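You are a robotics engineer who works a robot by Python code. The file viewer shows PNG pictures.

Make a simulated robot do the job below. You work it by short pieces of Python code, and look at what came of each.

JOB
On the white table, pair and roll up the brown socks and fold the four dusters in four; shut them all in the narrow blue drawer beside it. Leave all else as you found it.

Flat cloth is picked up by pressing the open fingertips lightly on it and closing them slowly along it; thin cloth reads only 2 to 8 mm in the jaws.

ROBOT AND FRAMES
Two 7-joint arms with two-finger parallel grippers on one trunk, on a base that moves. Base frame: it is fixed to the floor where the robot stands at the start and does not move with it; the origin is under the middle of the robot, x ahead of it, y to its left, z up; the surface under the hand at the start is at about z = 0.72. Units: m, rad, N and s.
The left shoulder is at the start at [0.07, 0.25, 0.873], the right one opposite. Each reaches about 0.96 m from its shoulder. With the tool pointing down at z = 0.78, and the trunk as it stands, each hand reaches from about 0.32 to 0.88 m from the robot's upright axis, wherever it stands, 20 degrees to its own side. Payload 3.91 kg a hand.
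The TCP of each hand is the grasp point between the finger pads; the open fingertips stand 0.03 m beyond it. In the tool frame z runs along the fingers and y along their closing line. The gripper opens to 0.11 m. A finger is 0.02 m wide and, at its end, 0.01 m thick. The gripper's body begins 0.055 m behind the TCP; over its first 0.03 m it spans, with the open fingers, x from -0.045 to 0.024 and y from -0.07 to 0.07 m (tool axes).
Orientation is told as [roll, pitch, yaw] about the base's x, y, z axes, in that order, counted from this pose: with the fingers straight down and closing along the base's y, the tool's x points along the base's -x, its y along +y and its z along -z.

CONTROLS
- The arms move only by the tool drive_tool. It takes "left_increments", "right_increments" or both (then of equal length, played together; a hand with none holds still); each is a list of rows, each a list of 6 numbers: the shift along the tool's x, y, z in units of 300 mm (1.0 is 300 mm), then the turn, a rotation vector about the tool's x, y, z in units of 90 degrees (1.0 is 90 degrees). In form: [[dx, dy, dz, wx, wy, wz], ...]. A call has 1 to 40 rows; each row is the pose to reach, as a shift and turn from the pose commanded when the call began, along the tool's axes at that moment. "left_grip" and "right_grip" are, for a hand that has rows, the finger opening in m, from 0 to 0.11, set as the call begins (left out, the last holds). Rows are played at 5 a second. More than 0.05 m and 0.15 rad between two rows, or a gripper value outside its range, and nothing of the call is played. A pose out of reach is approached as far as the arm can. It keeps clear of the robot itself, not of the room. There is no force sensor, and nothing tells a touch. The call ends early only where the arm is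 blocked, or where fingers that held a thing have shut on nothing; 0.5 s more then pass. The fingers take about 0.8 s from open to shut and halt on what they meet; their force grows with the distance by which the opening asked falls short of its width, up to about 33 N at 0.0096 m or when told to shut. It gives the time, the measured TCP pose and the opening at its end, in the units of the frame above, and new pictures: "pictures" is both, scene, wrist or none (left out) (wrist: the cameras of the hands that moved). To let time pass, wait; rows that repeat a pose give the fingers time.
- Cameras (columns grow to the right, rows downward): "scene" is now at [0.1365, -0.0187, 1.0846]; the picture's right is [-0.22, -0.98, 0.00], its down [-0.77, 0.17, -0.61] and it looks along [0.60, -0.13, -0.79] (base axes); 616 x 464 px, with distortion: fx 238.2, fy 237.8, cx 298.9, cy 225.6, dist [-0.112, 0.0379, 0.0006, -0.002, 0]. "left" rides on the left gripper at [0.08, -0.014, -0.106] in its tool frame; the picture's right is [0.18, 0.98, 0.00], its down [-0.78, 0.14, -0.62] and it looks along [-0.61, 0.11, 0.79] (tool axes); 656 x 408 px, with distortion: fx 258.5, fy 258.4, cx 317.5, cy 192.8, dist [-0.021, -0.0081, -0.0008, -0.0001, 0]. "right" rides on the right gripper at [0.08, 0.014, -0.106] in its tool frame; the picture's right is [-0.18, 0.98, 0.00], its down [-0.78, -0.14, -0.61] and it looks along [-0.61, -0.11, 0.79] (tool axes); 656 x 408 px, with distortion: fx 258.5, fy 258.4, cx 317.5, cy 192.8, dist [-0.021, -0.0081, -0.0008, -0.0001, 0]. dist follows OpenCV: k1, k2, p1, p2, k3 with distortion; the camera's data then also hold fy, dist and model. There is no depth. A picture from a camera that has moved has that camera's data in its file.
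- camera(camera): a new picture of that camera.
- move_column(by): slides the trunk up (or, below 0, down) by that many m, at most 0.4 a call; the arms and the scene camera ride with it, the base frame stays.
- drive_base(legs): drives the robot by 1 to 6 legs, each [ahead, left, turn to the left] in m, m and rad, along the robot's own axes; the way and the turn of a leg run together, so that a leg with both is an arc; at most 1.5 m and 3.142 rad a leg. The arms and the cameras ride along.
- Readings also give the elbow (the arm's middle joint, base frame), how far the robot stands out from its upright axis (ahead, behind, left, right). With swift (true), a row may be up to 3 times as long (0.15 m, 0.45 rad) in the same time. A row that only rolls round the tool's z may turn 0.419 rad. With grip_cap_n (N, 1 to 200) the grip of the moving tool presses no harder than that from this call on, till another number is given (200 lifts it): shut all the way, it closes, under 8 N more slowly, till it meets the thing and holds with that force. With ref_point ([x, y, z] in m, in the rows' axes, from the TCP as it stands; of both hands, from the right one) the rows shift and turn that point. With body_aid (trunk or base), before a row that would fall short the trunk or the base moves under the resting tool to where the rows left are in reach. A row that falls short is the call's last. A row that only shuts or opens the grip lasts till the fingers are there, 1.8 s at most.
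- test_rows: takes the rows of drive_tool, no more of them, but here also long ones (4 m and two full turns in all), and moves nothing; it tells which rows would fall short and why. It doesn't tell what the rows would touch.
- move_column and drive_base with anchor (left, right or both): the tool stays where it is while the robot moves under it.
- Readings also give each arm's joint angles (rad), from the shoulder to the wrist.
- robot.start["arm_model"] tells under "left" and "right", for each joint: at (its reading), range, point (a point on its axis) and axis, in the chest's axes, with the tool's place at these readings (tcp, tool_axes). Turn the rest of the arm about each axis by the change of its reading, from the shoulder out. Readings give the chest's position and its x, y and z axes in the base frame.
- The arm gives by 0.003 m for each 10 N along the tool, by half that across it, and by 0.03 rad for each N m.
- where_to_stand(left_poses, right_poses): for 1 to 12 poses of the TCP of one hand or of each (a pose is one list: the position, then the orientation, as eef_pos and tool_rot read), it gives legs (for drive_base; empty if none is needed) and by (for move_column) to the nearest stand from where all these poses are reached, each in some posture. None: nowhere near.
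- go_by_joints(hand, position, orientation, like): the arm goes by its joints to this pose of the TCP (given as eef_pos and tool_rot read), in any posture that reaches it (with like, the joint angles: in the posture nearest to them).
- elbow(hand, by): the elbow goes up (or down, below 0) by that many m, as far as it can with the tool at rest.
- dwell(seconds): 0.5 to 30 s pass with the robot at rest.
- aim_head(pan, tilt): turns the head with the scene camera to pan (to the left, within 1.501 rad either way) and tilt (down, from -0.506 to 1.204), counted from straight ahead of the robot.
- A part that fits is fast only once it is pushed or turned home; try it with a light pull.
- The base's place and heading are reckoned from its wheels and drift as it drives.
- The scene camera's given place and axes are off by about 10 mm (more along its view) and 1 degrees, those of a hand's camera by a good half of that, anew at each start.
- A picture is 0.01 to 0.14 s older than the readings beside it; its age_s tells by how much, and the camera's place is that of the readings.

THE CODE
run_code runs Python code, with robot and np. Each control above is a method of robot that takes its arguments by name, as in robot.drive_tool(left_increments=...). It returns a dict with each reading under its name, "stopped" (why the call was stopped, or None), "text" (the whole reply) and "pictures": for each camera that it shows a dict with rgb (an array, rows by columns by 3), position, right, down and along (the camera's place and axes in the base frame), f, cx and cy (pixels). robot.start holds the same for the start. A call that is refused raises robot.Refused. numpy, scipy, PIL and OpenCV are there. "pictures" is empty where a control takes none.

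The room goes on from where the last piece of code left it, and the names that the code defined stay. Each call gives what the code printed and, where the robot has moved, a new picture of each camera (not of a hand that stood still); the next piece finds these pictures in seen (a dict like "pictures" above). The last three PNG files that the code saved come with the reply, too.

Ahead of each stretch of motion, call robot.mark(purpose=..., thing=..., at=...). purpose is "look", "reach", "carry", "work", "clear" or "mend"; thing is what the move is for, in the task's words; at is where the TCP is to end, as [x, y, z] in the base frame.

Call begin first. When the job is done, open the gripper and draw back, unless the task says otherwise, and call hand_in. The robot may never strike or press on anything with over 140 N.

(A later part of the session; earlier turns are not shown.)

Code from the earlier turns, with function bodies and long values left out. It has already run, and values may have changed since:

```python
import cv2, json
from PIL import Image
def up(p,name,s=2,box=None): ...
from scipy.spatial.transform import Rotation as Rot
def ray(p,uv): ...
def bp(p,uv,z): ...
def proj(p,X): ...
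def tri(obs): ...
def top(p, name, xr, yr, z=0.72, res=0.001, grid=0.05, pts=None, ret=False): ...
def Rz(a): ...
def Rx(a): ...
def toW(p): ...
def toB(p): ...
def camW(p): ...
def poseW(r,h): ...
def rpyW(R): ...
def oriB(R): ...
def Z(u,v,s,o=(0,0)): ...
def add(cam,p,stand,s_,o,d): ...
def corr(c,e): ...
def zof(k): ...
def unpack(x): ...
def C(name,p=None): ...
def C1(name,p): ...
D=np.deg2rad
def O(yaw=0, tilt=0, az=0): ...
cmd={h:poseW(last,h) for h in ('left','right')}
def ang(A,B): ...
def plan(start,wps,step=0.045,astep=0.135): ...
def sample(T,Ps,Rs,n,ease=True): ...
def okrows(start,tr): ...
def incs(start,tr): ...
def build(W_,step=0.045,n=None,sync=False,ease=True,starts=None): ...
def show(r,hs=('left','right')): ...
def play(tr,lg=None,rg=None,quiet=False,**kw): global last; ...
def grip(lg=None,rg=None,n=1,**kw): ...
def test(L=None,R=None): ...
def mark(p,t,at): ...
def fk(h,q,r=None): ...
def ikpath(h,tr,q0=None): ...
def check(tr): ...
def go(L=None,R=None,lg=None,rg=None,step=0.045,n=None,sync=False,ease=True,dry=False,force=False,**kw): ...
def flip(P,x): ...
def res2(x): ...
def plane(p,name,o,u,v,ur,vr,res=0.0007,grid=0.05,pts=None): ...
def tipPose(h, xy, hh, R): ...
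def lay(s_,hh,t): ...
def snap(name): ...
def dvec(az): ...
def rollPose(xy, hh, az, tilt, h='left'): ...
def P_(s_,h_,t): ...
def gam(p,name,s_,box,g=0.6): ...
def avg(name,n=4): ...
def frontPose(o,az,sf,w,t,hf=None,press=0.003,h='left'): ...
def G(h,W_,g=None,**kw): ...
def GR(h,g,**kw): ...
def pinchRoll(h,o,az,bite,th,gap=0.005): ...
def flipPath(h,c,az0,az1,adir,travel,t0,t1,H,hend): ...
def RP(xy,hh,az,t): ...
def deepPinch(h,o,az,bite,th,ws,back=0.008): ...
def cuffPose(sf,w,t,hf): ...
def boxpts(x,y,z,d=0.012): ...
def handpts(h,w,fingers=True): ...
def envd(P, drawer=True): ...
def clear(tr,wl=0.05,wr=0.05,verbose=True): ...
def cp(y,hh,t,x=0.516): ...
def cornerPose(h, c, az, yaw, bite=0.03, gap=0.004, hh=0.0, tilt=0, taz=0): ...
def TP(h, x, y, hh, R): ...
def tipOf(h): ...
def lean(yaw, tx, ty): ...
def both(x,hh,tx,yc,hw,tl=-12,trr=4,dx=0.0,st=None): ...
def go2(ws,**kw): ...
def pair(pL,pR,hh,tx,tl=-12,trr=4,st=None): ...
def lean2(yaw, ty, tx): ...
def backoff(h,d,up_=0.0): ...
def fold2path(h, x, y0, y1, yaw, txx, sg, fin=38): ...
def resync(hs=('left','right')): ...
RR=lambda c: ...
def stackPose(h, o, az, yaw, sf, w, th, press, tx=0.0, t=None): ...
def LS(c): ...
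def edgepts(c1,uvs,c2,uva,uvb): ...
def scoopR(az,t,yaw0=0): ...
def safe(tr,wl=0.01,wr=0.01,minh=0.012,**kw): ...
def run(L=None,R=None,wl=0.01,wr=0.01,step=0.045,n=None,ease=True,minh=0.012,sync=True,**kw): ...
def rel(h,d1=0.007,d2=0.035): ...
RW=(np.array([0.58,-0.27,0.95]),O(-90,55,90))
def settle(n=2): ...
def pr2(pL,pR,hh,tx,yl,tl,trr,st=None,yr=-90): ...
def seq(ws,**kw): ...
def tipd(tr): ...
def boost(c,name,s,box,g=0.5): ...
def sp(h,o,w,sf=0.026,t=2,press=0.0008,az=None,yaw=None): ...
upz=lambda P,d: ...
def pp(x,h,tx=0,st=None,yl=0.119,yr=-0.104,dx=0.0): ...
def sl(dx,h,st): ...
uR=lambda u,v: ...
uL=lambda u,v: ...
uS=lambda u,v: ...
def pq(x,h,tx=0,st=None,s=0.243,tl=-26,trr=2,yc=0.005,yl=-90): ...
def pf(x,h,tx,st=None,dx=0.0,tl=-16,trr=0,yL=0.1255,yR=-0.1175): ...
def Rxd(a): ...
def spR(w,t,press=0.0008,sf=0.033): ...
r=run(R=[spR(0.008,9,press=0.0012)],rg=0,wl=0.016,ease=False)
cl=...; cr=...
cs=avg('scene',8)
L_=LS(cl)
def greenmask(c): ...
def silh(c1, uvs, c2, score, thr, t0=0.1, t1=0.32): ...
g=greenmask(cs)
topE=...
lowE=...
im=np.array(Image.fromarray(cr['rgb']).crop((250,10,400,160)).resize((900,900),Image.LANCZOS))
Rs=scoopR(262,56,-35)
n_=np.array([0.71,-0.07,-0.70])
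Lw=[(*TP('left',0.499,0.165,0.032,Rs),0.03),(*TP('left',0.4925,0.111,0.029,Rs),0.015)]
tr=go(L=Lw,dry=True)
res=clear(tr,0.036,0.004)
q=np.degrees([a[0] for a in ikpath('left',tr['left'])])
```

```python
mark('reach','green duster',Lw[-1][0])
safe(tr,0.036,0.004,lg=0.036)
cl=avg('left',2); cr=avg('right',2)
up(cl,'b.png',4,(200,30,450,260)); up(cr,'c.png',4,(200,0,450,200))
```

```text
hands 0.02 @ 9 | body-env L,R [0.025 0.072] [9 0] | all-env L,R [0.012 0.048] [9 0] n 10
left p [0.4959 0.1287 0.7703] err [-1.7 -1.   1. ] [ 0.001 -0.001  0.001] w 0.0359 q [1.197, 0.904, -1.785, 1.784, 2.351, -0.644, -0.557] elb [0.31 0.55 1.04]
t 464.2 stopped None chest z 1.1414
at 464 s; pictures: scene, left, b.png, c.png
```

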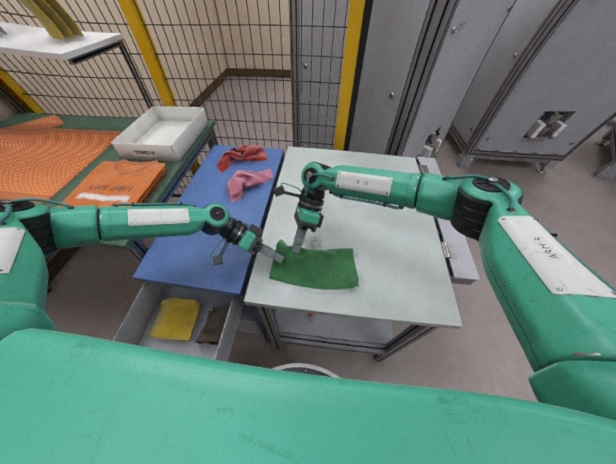

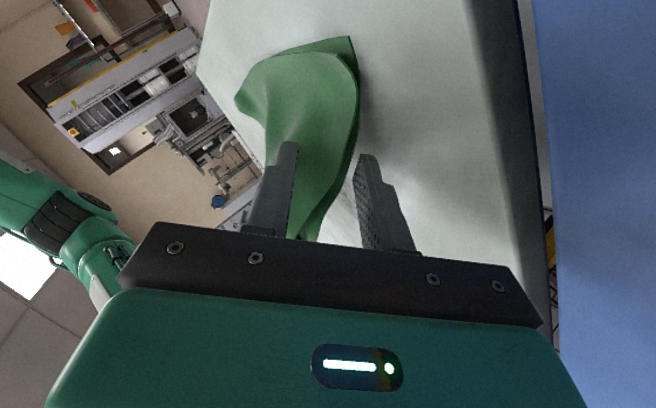

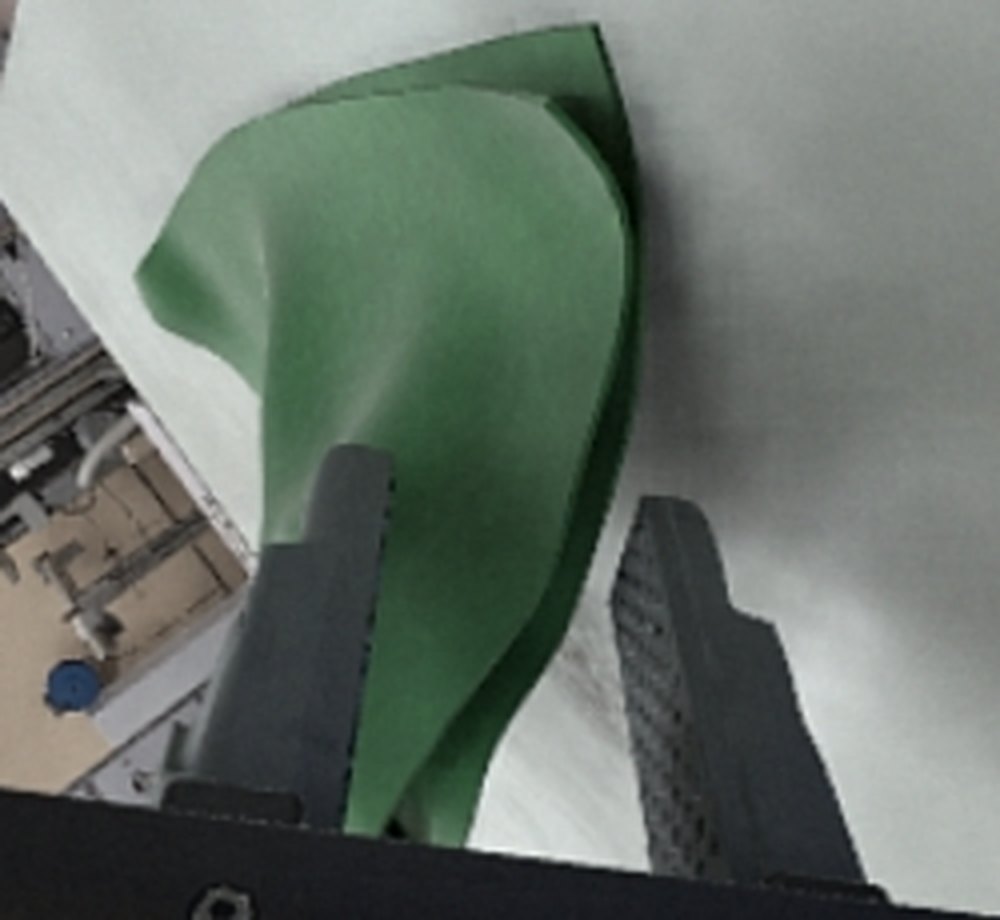

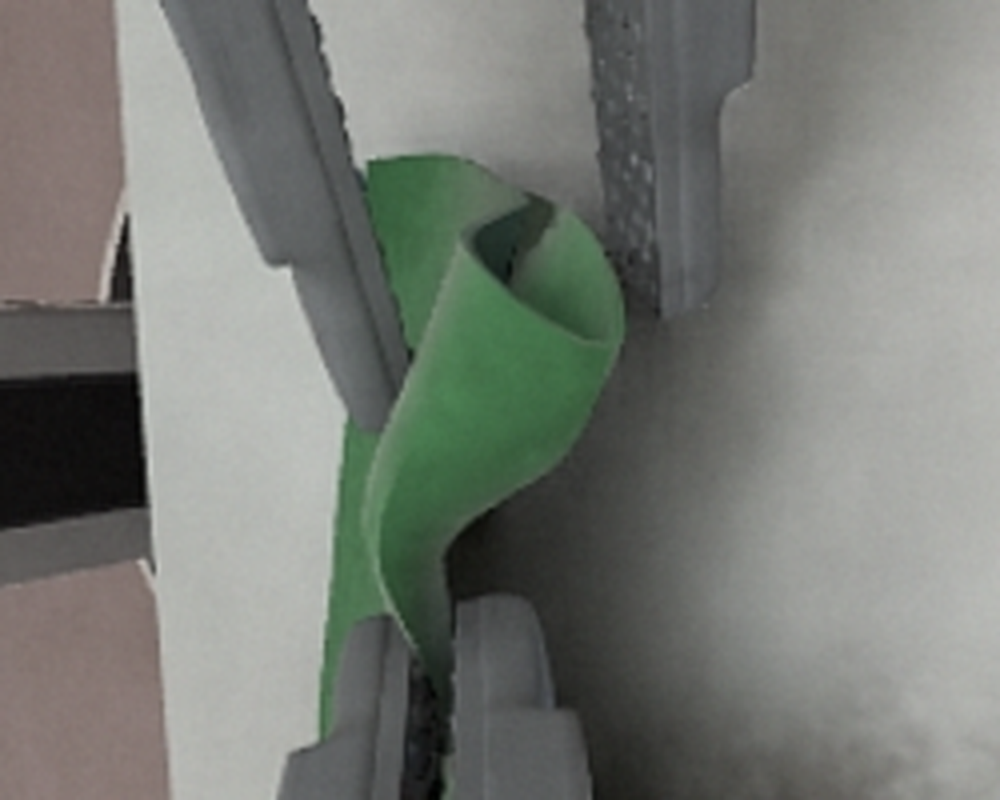

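```python
r=run(L=[TP('left',0.492,0.107,0.029,Rs)],lg=0,wl=0.02,wr=0.004,ease=False,grip_cap_n=20)
if r['left_gripper_width']>0.004: r=grip(lg=0)
cl=avg('left',2); up(cl,'b.png',4,(200,30,450,260))
if r['left_gripper_width']>0.0023:
    Rw=rel('right',0.008,0.04)+[TP('right',0.56,-0.06,0.14,lean(-88,-20,40)),RW]
    tr=go(R=Rw,dry=True); clear(tr,0.004,0.02)
    mark('clear','green duster',RW[0])
    grip(rg=0.02,quiet=True)
    safe(tr,0.004,0.02)
    cs=avg('scene',4); cl=avg('left',2)
    top(cs,'a.png',(0.36,0.62),(-0.20,0.22),z=0.7145,res=0.0005); up(cl,'c.png',4,(200,30,450,260))
```

```text
hands 0.02 @ 0 | body-env L,R [0.025 0.072] [0 0] | all-env L,R [0.017 0.048] [0 0] n 1
left p [0.4948 0.1244 0.7703] err [-2.2 -1.2  1. ] [-0.001 -0.003  0.   ] w 0.0059 q [1.192, 0.899, -1.78, 1.785, 2.346, -0.637, -0.553] elb [0.32 0.55 1.04]
t 465.3 stopped None chest z 1.1414
left p [0.495  0.1244 0.7701] err [-2.1 -1.3  0.8] [ 0.002  0.001 -0.001] w 0.003 q [1.194, 0.897, -1.782, 1.784, 2.342, -0.641, -0.546] elb [0.32 0.55 1.04]
t 466.3 stopped None chest z 1.1414
14 every row is in reach
hands 0.024 @ 0 | body-env L,R [0.025 0.074] [0 0] | all-env L,R [0.023 0.045] [0 0] n 14
hands 0.024 @ 0 | body-env L,R [0.025 0.074] [0 0] | all-env L,R [0.023 0.045] [0 0] n 14
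right p [ 0.5783 -0.2699  0.9532] err [-1.7  0.1  3.2] [0.    0.    0.003] w 0.0204 q [1.267, 1.131, -1.372, 1.703, -0.805, 1.079, -1.279] elb [ 0.25 -0.61  1.09]
t 471.0 stopped None chest z 1.1419
at 471 s; pictures: scene, right, left, b.png, a.png, c.png
```

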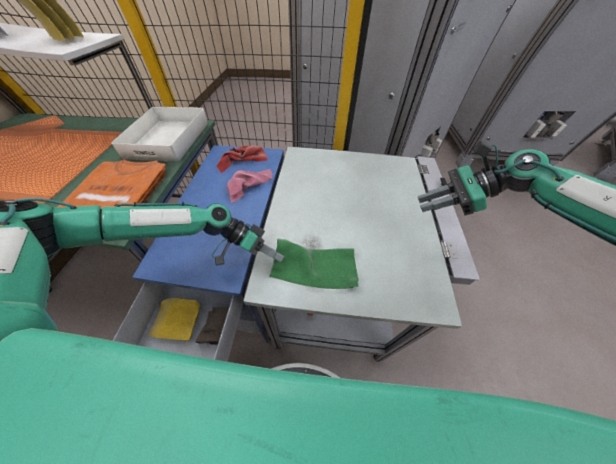

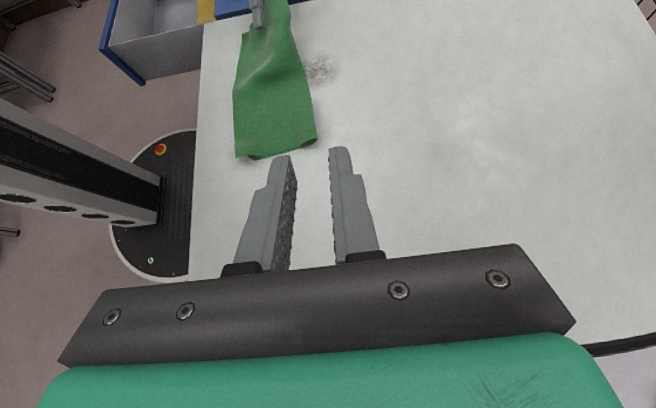

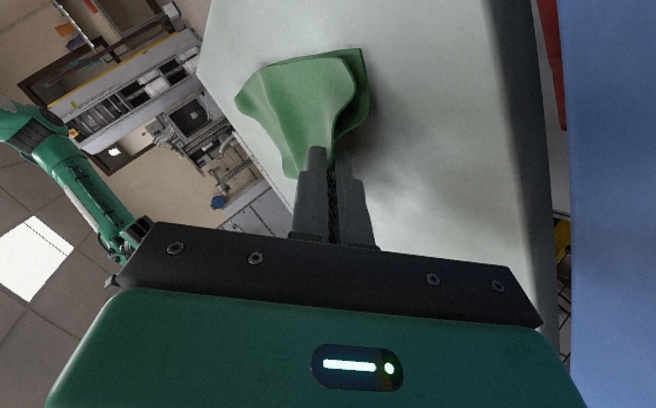

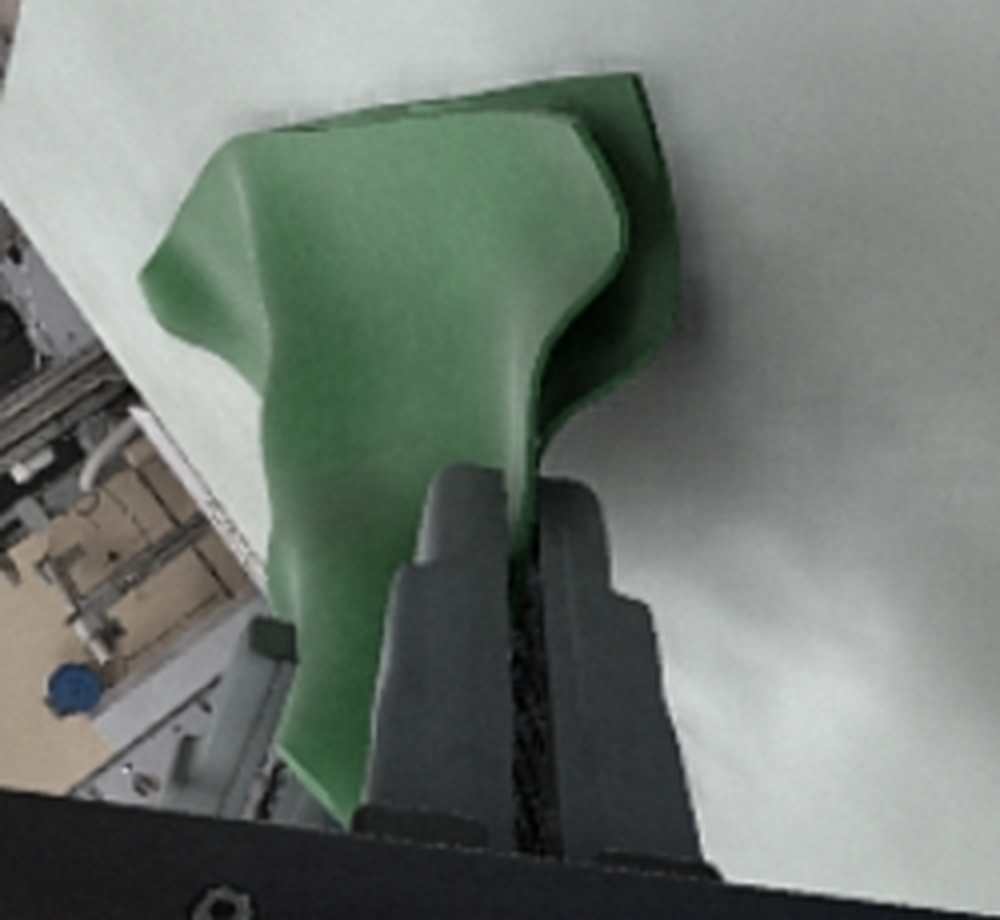

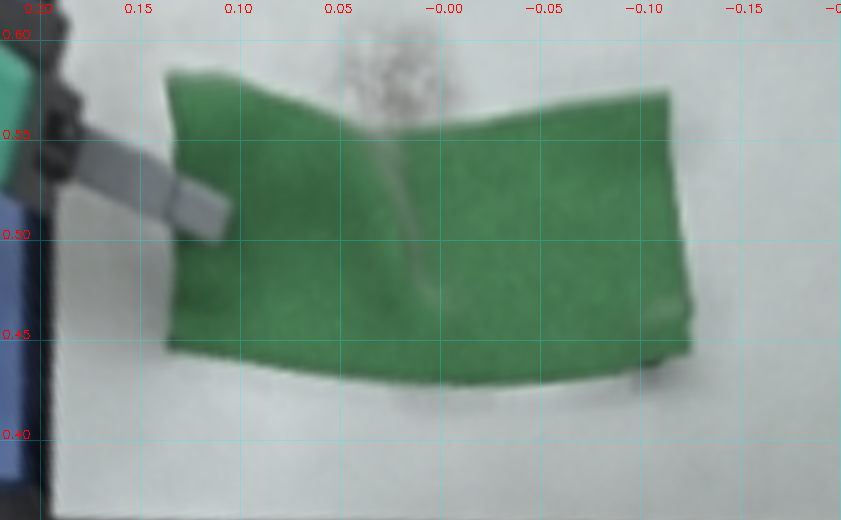

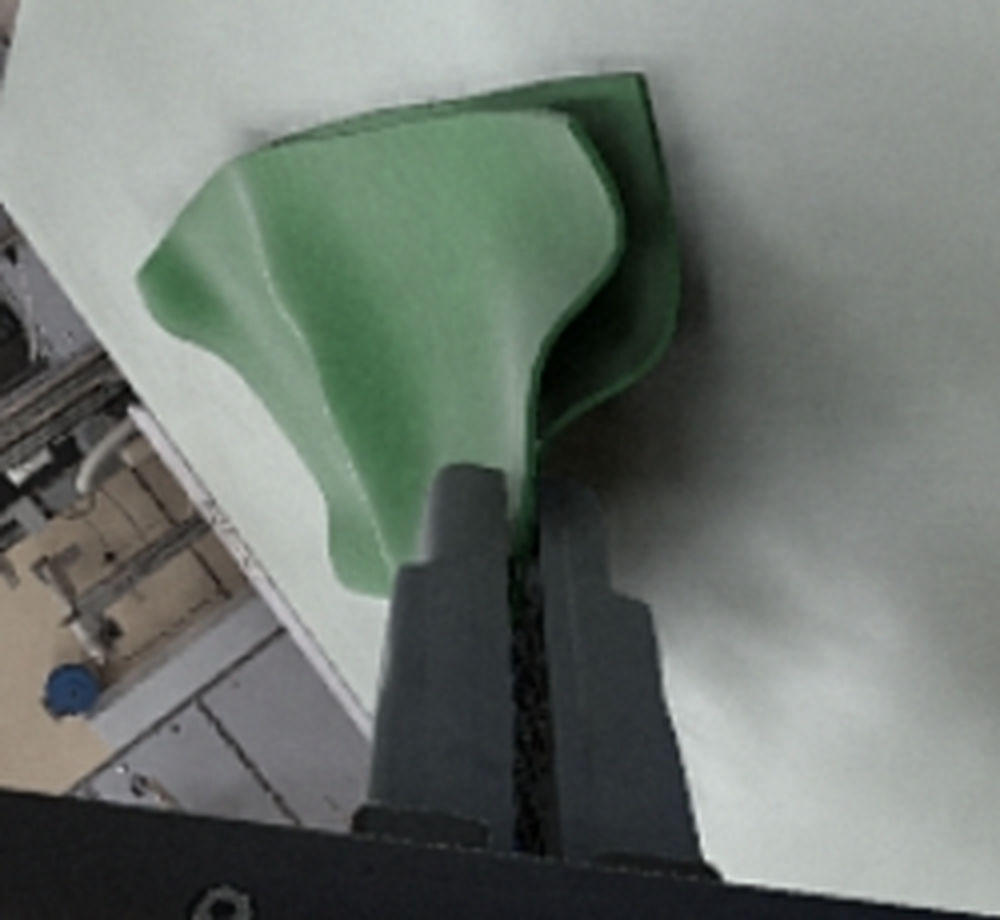

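```python
def Ryd(a): return Rot.from_euler('y',a,degrees=True).as_matrix()
def flipR(ty,yaw=6,sk=16): return Rz(D(yaw))@lean(0,0,ty)@Ryd(sk)
print(np.round(flipR(0),2))
Lw=[(*TP('left',0.486,0.102,0.052,flipR(-42,0)),0.03),(*TP('left',0.488,0.066,0.092,flipR(-22)),0.03),(*TP('left',0.4935,0.01,0.108,flipR(0)),0.03)]
tr=go(L=Lw,dry=True); clear(tr,0.004,0.02)
mark('work','green duster',TP('left',0.5045,-0.096,0.019,flipR(38))[0])
safe(tr,0.004,0.02)
cs=avg('scene',4); cl=avg('left',2); cr=avg('right',2)
top(cs,'a.png',(0.38,0.66),(-0.20,0.20),z=0.7145,res=0.0005); up(cl,'c.png',4,(200,0,450,230)); up(cr,'b.png',5,(200,0,380,180))
```

```text
[[-0.96 -0.1  -0.27]
 [-0.1   0.99 -0.03]
 [ 0.28  0.   -0.96]]
13 every row is in reach
hands 0.179 @ 12 | body-env L,R [0.027 0.229] [0 0] | all-env L,R [0.024 0.209] [0 0] n 13
hands 0.179 @ 12 | body-env L,R [0.027 0.229] [0 0] | all-env L,R [0.024 0.209] [0 0] n 13
left p [0.5017 0.0046 0.8611] err [-1.6 -0.3  0.8] [ 0.002 -0.002  0.001] w 0.003 q [1.869, 0.188, -2.208, 1.688, 2.159, -1.045, 1.258] elb [0.45 0.31 1.25]
t 474.8 stopped None chest z 1.1417
at 475 s; pictures: scene, left, a.png, c.png, b.png
```

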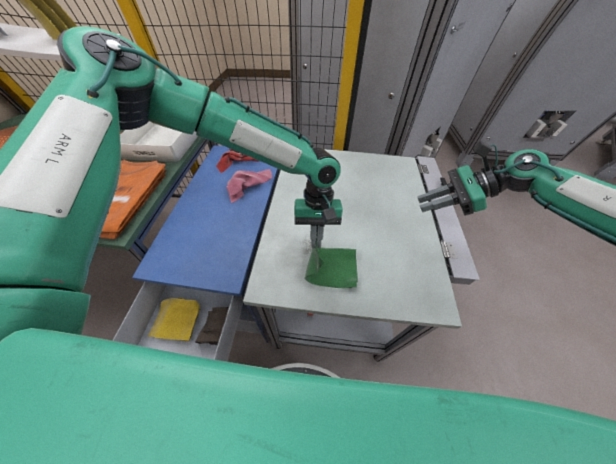

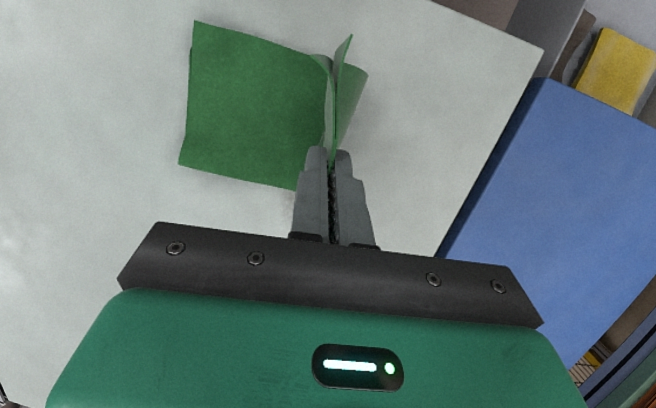

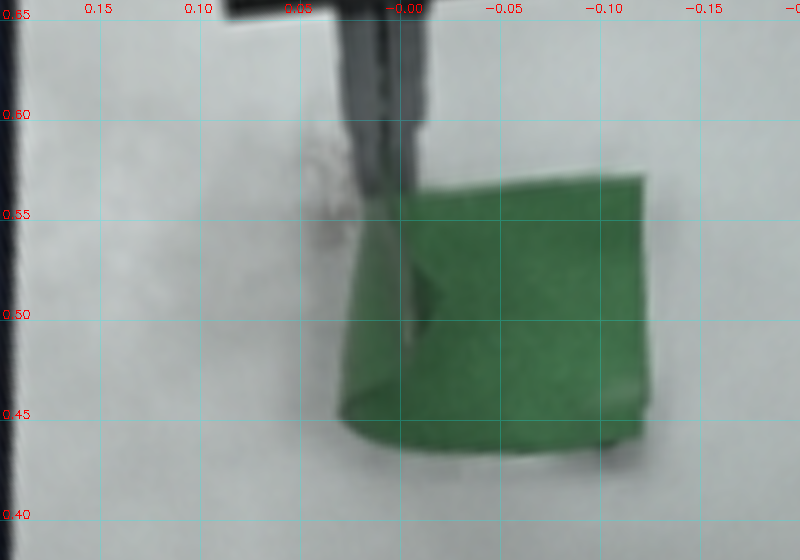

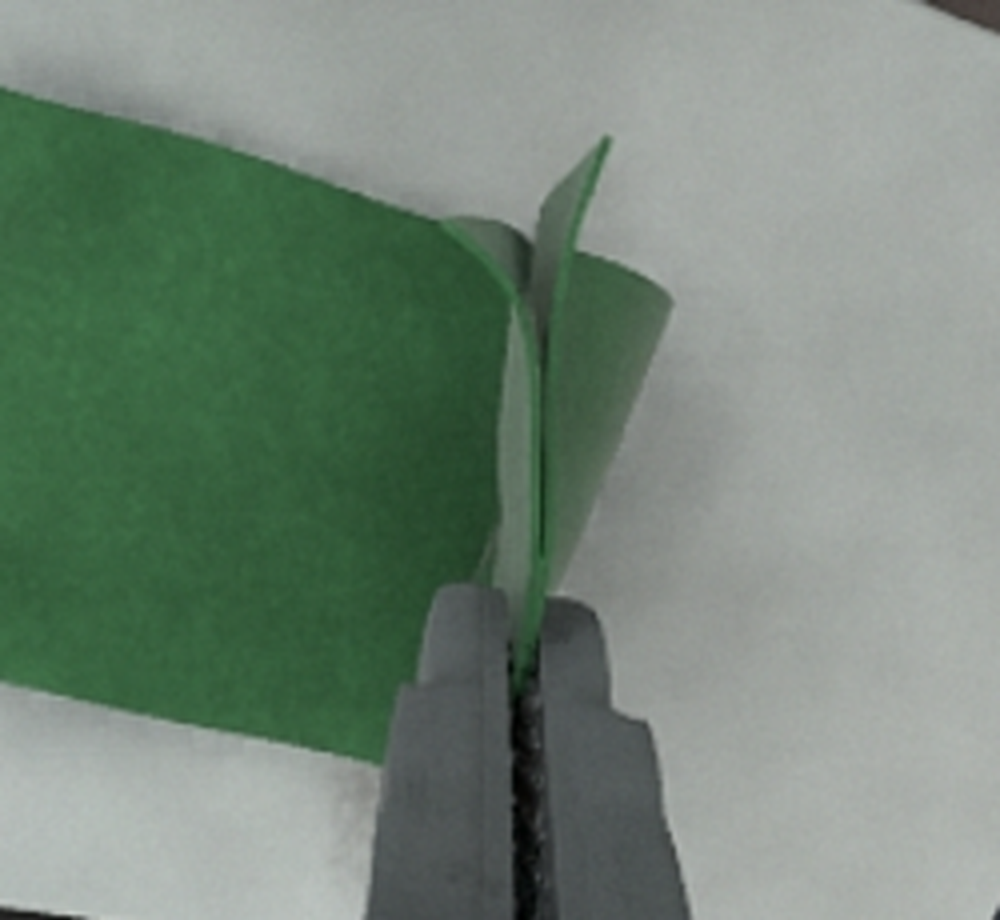

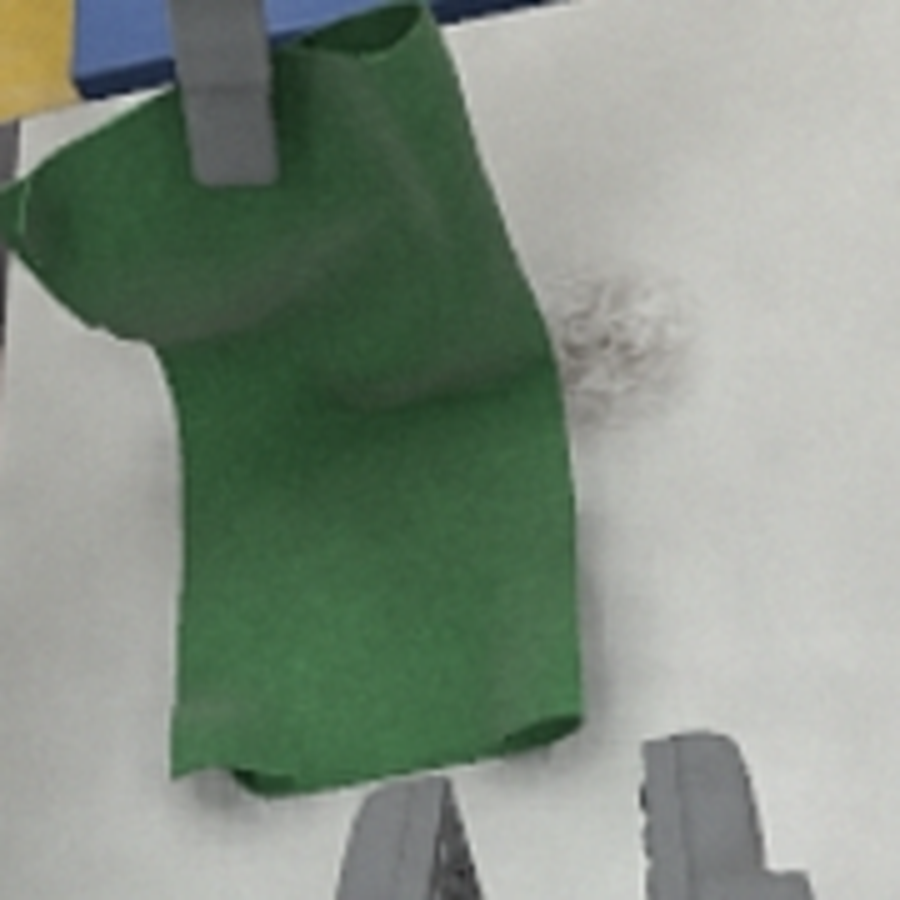

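```python
def onplane(c,uv,o,n):
    d=ray(c,uv)[0]; p=np.array(c['position']); return p+d*((np.array(o)-p)@n)/(d@n)
n=cmd['left'][1][:,1]; o=tipOf('left')+[0,0,0.7145]
for uv in [(5,187),(60,150),(170,90),(280,48),(418,8),(237,185),(100,325),(160,348),(540,310)]:
    print(uv,np.round(onplane(cr,Z(*uv,5,(200,0)),o,n)-[0,0,0.7145],4))
for uv,h in [((173,778),0.012),((268,797),0.001),((582,722),0.005),((400,778),0.002),((185,500),0.002),((575,500),0.004)]:
    print(uv,np.round(bp(cr,Z(*uv,5,(200,0)),0.7145+h),4))
L_=LS(cl)
for uv,h in [((195,20),0.012),((179,163),0.005)]: print(np.round(bp(L_,uv,0.7145+h),4))
print(tri([(L_,Z(608,137,4,(200,0))),(cr,Z(-15,200,5,(200,0)))]))
```

```text
(5, 187) [0.437  0.0041 0.1192]
(60, 150) [0.4551 0.006  0.1241]
(170, 90) [0.4879 0.0094 0.1303]
(280, 48) [0.5174 0.0125 0.1321]
(418, 8) [0.5526 0.0162 0.1315]
(237, 185) [0.4929 0.0099 0.1003]
(100, 325) [0.4376 0.0041 0.0703]
(160, 348) [0.4497 0.0054 0.0563]
(540, 310) [0.5641 0.0174 0.0294]
(173, 778) [ 0.4331 -0.1164  0.7265]
(268, 797) [ 0.4593 -0.1224  0.7155]
(582, 722) [ 0.5606 -0.1163  0.7195]
(400, 778) [ 0.5023 -0.1237  0.7165]
(185, 500) [ 0.4325 -0.006   0.7165]
(575, 500) [ 0.5661 -0.0363  0.7185]
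[ 0.431  -0.1128  0.7265]
[ 0.5578 -0.1165  0.7195]
(array([0.4287, 0.0018, 0.8329]), [array([0.2, 5.3]), array([-1.6,  0.6])])
at 475 s; pictures: none, as the robot has not moved
```

```python
Lw=[(*TP('left',0.497,-0.04,0.092,flipR(15,4,12)),0.03),(*TP('left',0.4995,-0.076,0.056,flipR(28,2,10)),0.025),(*TP('left',0.50,-0.0935,0.02,flipR(38,2,9)),0.02)]
tr=go(L=Lw,dry=True); clear(tr,0.004,0.02)
q=np.degrees([a[0] for a in ikpath('left',tr['left'])]); print(np.round(q.min(0)),np.round(q.max(0)),np.round(q[-1]))
```

```text
8 left hand would fall short: row 6, 7, 8 (row 6: the arm would meet the other arm; short by 0.004 m and 0.017 rad; the last pose is in reach with the trunk moved by -0.1 m; with body_aid the robot looks for a place from which the rows are in reach)
hands 0.0 @ 5 | body-env L,R [0.045 0.229] [7 0] | all-env L,R [0.018 0.209] [7 0] n 8
[  81.  -21. -130.   53.  100. -103.   73.] [ 107.    8. -119.   94.  124.  -62.   80.] [  81.  -21. -119.   53.  100. -103.   80.]
at 475 s; pictures: scene
```

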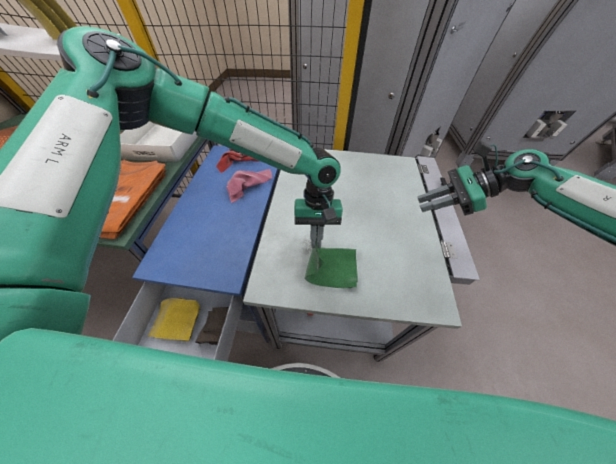

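```python
RW=(np.array([0.60,-0.37,0.96]),O(-90,55,90))
Lw=[(*TP('left',0.497,-0.04,0.092,flipR(13,4,12)),0.03),(*TP('left',0.4995,-0.076,0.056,flipR(24,2,10)),0.025),(*TP('left',0.50,-0.0935,0.019,flipR(32,2,9)),0.02)]
Rw=[(np.array([0.59,-0.33,0.955]),RW[1]),(np.array([0.597,-0.36,0.959]),RW[1]),RW]
tr=go(L=Lw,R=Rw,sync=True,dry=True); clear(tr,0.004,0.02)
safe(tr,0.004,0.02,minh=0.04)
cs=avg('scene',4); cl=avg('left',2); cr=avg('right',2)
top(cs,'a.png',(0.38,0.66),(-0.20,0.20),z=0.7145,res=0.0005); up(cl,'c.png',3,(200,0,520,230)); up(cr,'b.png',5,(200,0,380,180))
```

```text
8 every row is in reach
hands 0.066 @ 7 | body-env L,R [0.055 0.221] [7 2] | all-env L,R [0.018 0.209] [7 0] n 8
hands 0.066 @ 7 | body-env L,R [0.055 0.221] [7 2] | all-env L,R [0.018 0.209] [7 0] n 8
left p [ 0.5048 -0.1157  0.7679] err [-2.1 -0.7  0.3] [ 0.005 -0.001  0.003] w 0.003 q [1.487, -0.328, -2.124, 1.049, 1.829, -1.655, 1.419] elb [0.44 0.1  1.1 ]
right p [ 0.5978 -0.3699  0.9629] err [-2.2  0.1  2.9] [ 0.002 -0.002  0.001] w 0.0204 q [1.285, 1.183, -1.354, 1.497, -0.724, 1.285, -1.445] elb [ 0.24 -0.62  1.1 ]
t 477.2 stopped None chest z 1.1425
at 477 s; pictures: scene, right, left, a.png, c.png, b.png
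```

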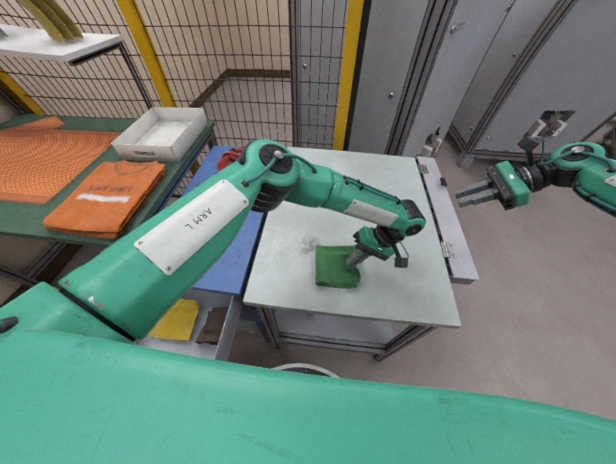

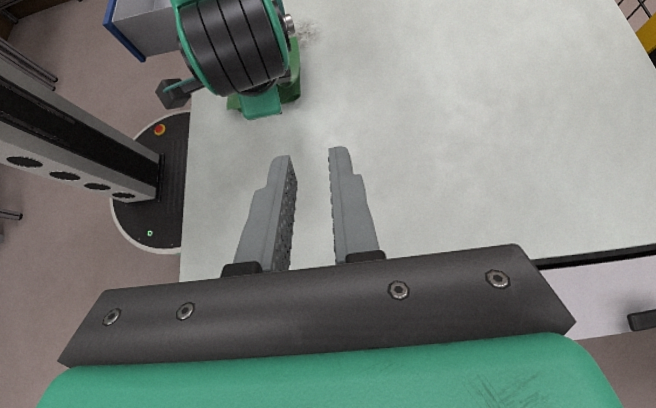

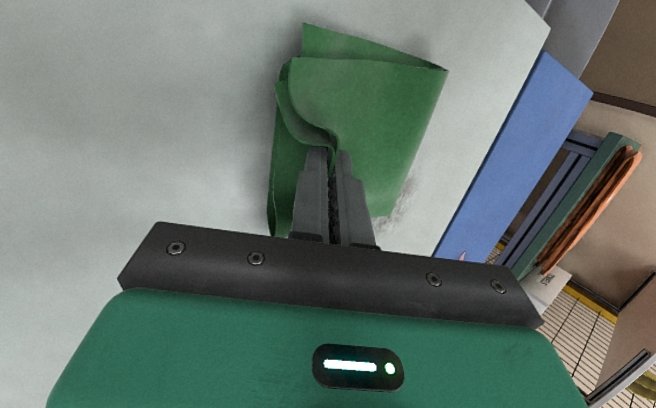

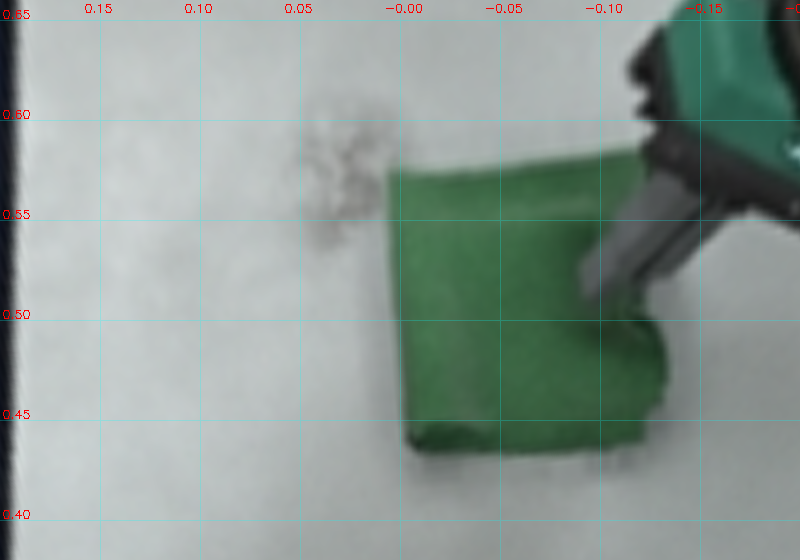

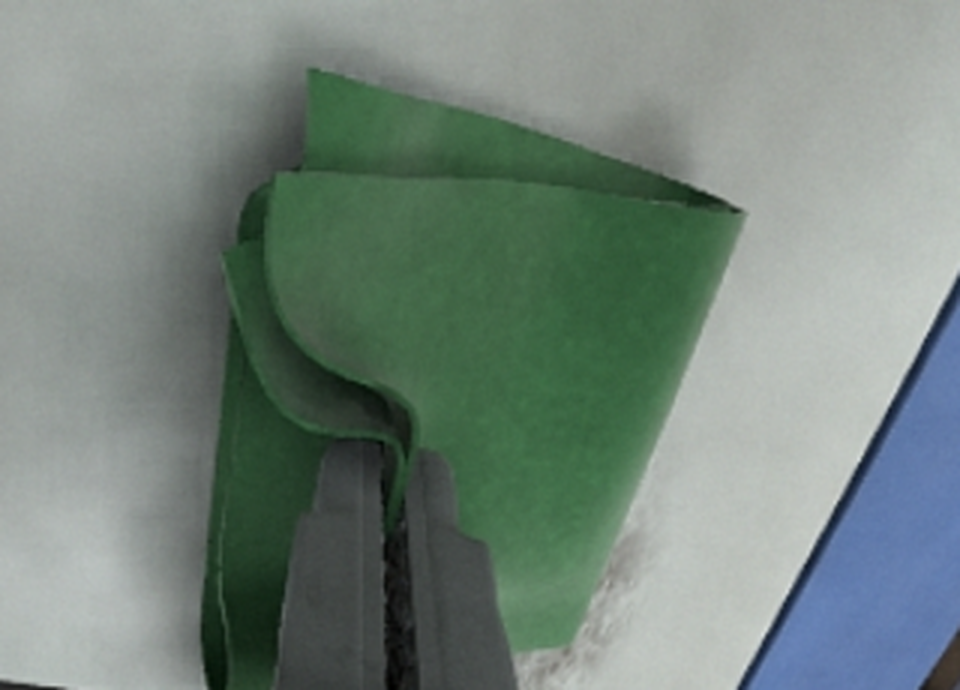

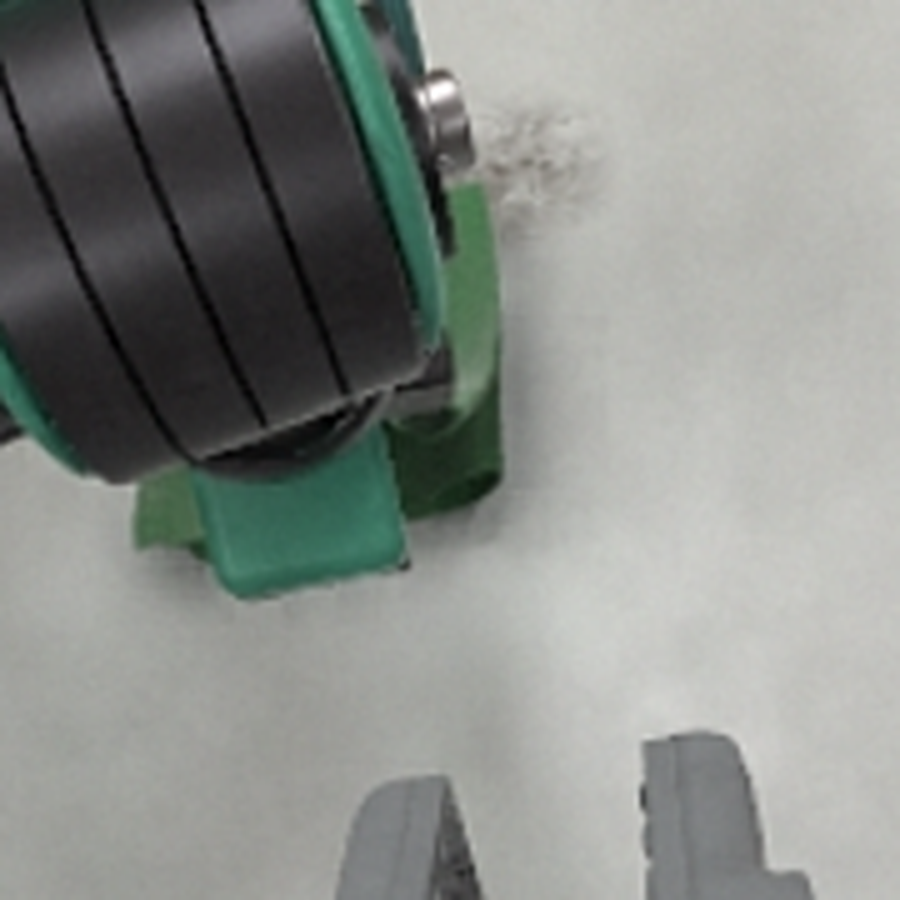

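```python
hv=TP('left',0.50,-0.012,0.05,O(3,4,273))
Lw=rel('left',0.008,0.04)+[TP('left',0.502,-0.07,0.07,flipR(14,3,4)),hv]
tr=go(L=Lw,dry=True); clear(tr,0.016,0.02)
mark('clear','green duster',hv[0])
grip(lg=0.016,quiet=True)
safe(tr,0.016,0.02)
cs=avg('scene',4); cl=avg('left',2); cr=avg('right',2)
top(cs,'a.png',(0.38,0.66),(-0.20,0.20),z=0.7145,res=0.0005); top(LS(cl),'c.png',(0.40,0.60),(-0.15,0.05),z=0.7195,res=0.00025,grid=0.02); up(cr,'b.png',7,(210,10,340,140))
```

```text
10 every row is in reach
hands 0.052 @ 3 | body-env L,R [0.056 0.225] [0 0] | all-env L,R [0.016 0.216] [0 0] n 10
hands 0.052 @ 3 | body-env L,R [0.056 0.225] [0 0] | all-env L,R [0.016 0.216] [0 0] n 10
left p [ 0.4993 -0.0173  0.8035] err [-2.2 -1.4  0.1] [ 0.002 -0.001  0.002] w 0.0159 q [1.557, 0.281, -1.948, 1.791, 1.464, -1.133, 1.587] elb [0.46 0.34 1.13]
t 480.3 stopped None chest z 1.1428
at 480 s; pictures: scene, left, a.png, c.png, b.png
```

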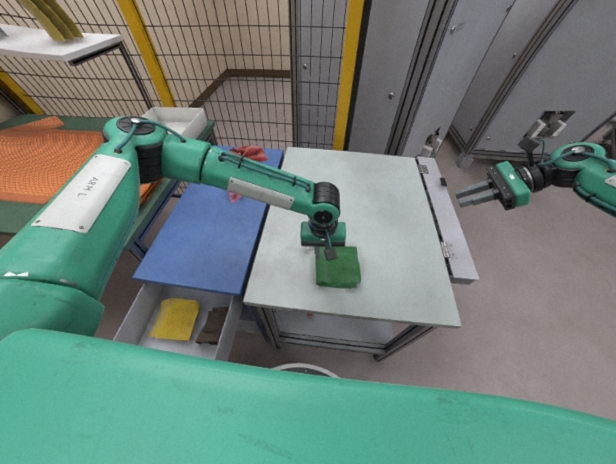

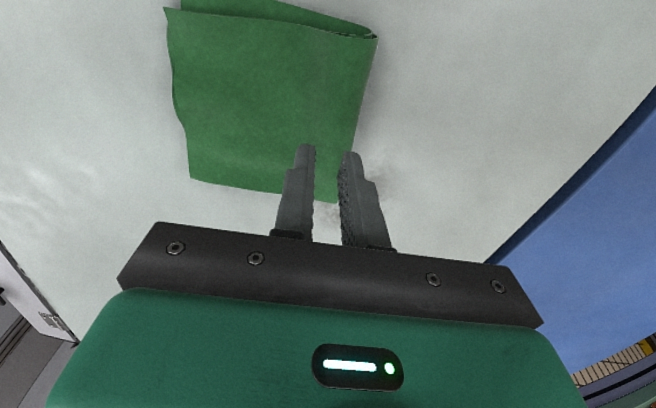

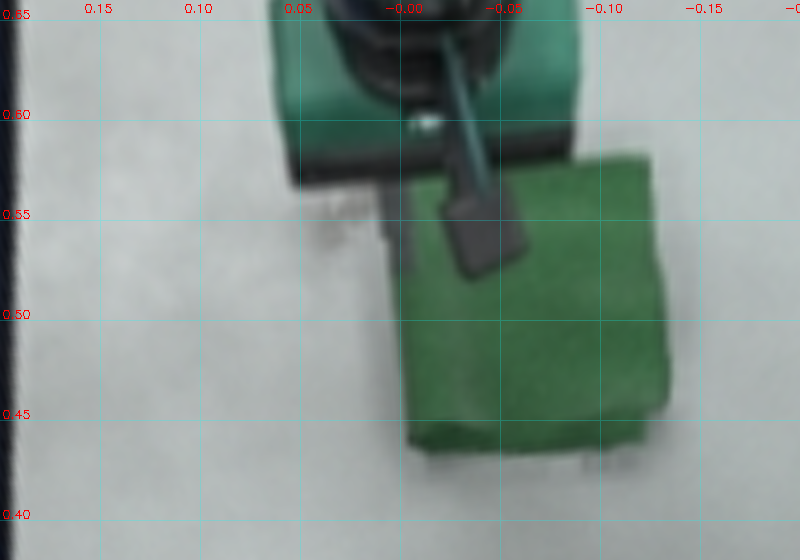

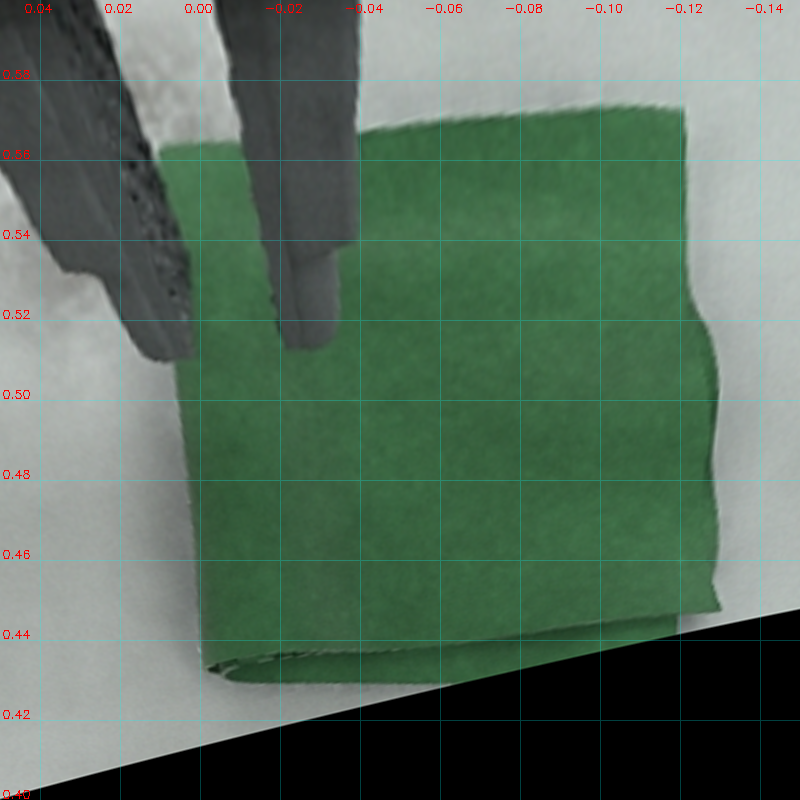

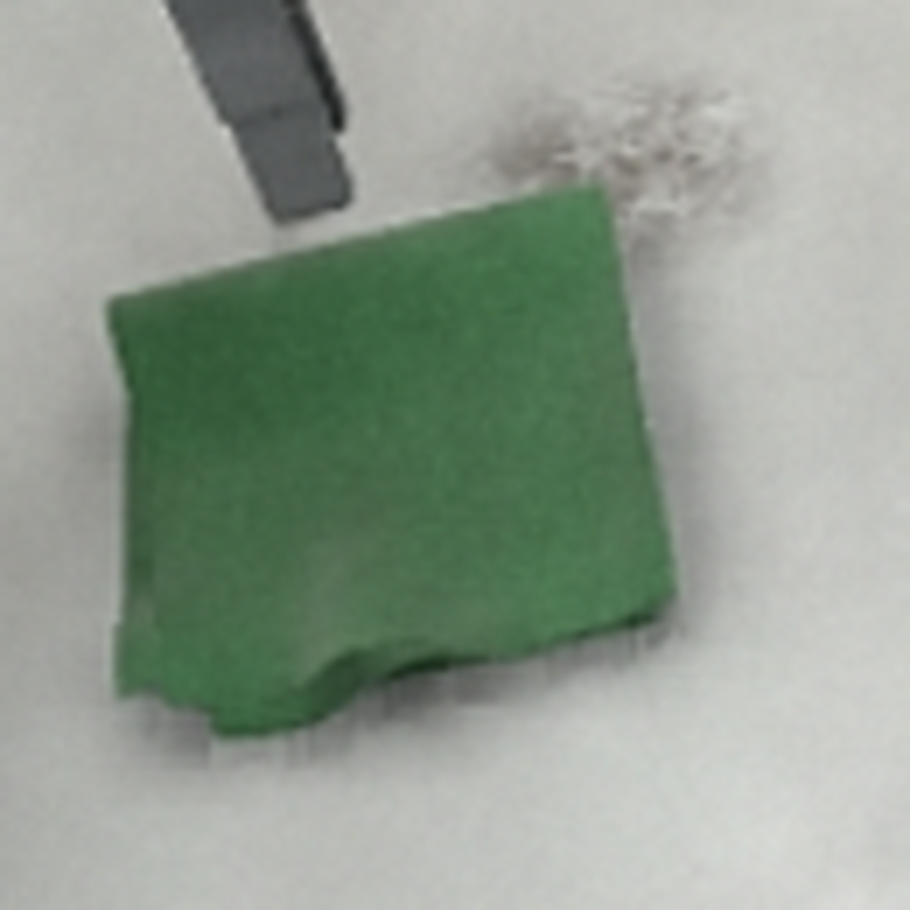

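```python
oP=np.array([0.501,0.0052]); azP=274
def pk(w,t,press=0.001,sf=0.034): return stackPose('left',oP,azP,azP-270,sf,w,0,press,t=t)
a=pk(0.041,5)
mark('reach','green duster',a[0])
run(L=[(*upz(a,0.02),0.025),(*a,0.012)],lg=0.041,wl=0.041,wr=0.02)
run(L=[pk(0.019,7)],lg=0.019,wl=0.02,wr=0.02,ease=False,quiet=True)
r=run(L=[pk(0.008,8,0.0005)],lg=0,wl=0.01,wr=0.02,ease=False)
if r['left_gripper_width']>0.0065: r=grip(lg=0)
cl=avg('left',2); cr=avg('right',2); print(tipOf('left'))
up(cl,'c.png',3,(100,0,420,230)); up(cr,'b.png',7,(210,10,340,140))
```

```text
hands 0.279 @ 0 | body-env L,R [0.088 0.225] [3 0] | all-env L,R [0.006 0.216] [3 0] n 4
left p [ 0.5017 -0.0117  0.7548] err [-1.7  0.  -0.1] [0.003 0.002 0.   ] w 0.0407 q [1.496, 0.278, -1.995, 1.745, 1.407, -1.061, 1.588] elb [0.46 0.34 1.1 ]
t 481.4 stopped None chest z 1.1386
hands 0.283 @ 0 | body-env L,R [0.084 0.225] [0 0] | all-env L,R [0.006 0.216] [0 0] n 1
hands 0.28 @ 0 | body-env L,R [0.083 0.225] [0 0] | all-env L,R [0.006 0.216] [0 0] n 1
left p [ 0.5024 -0.0267  0.7555] err [-2.  -0.1  1.1] [-0.001  0.003  0.   ] w 0.0129 q [1.475, 0.274, -1.972, 1.735, 1.396, -1.026, 1.585] elb [0.46 0.34 1.09]
t 483.0 stopped None chest z 1.1386
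left p [ 0.5026 -0.0264  0.7557] err [-1.8  0.2  1.3] [-0.002 -0.005  0.   ] w 0.0115 q [1.477, 0.274, -1.974, 1.738, 1.386, -1.025, 1.592] elb [0.46 0.34 1.09]
t 483.6 stopped None chest z 1.1386
[ 0.5031 -0.0248  0.0012]
at 484 s; pictures: scene, left, c.png, b.png
```

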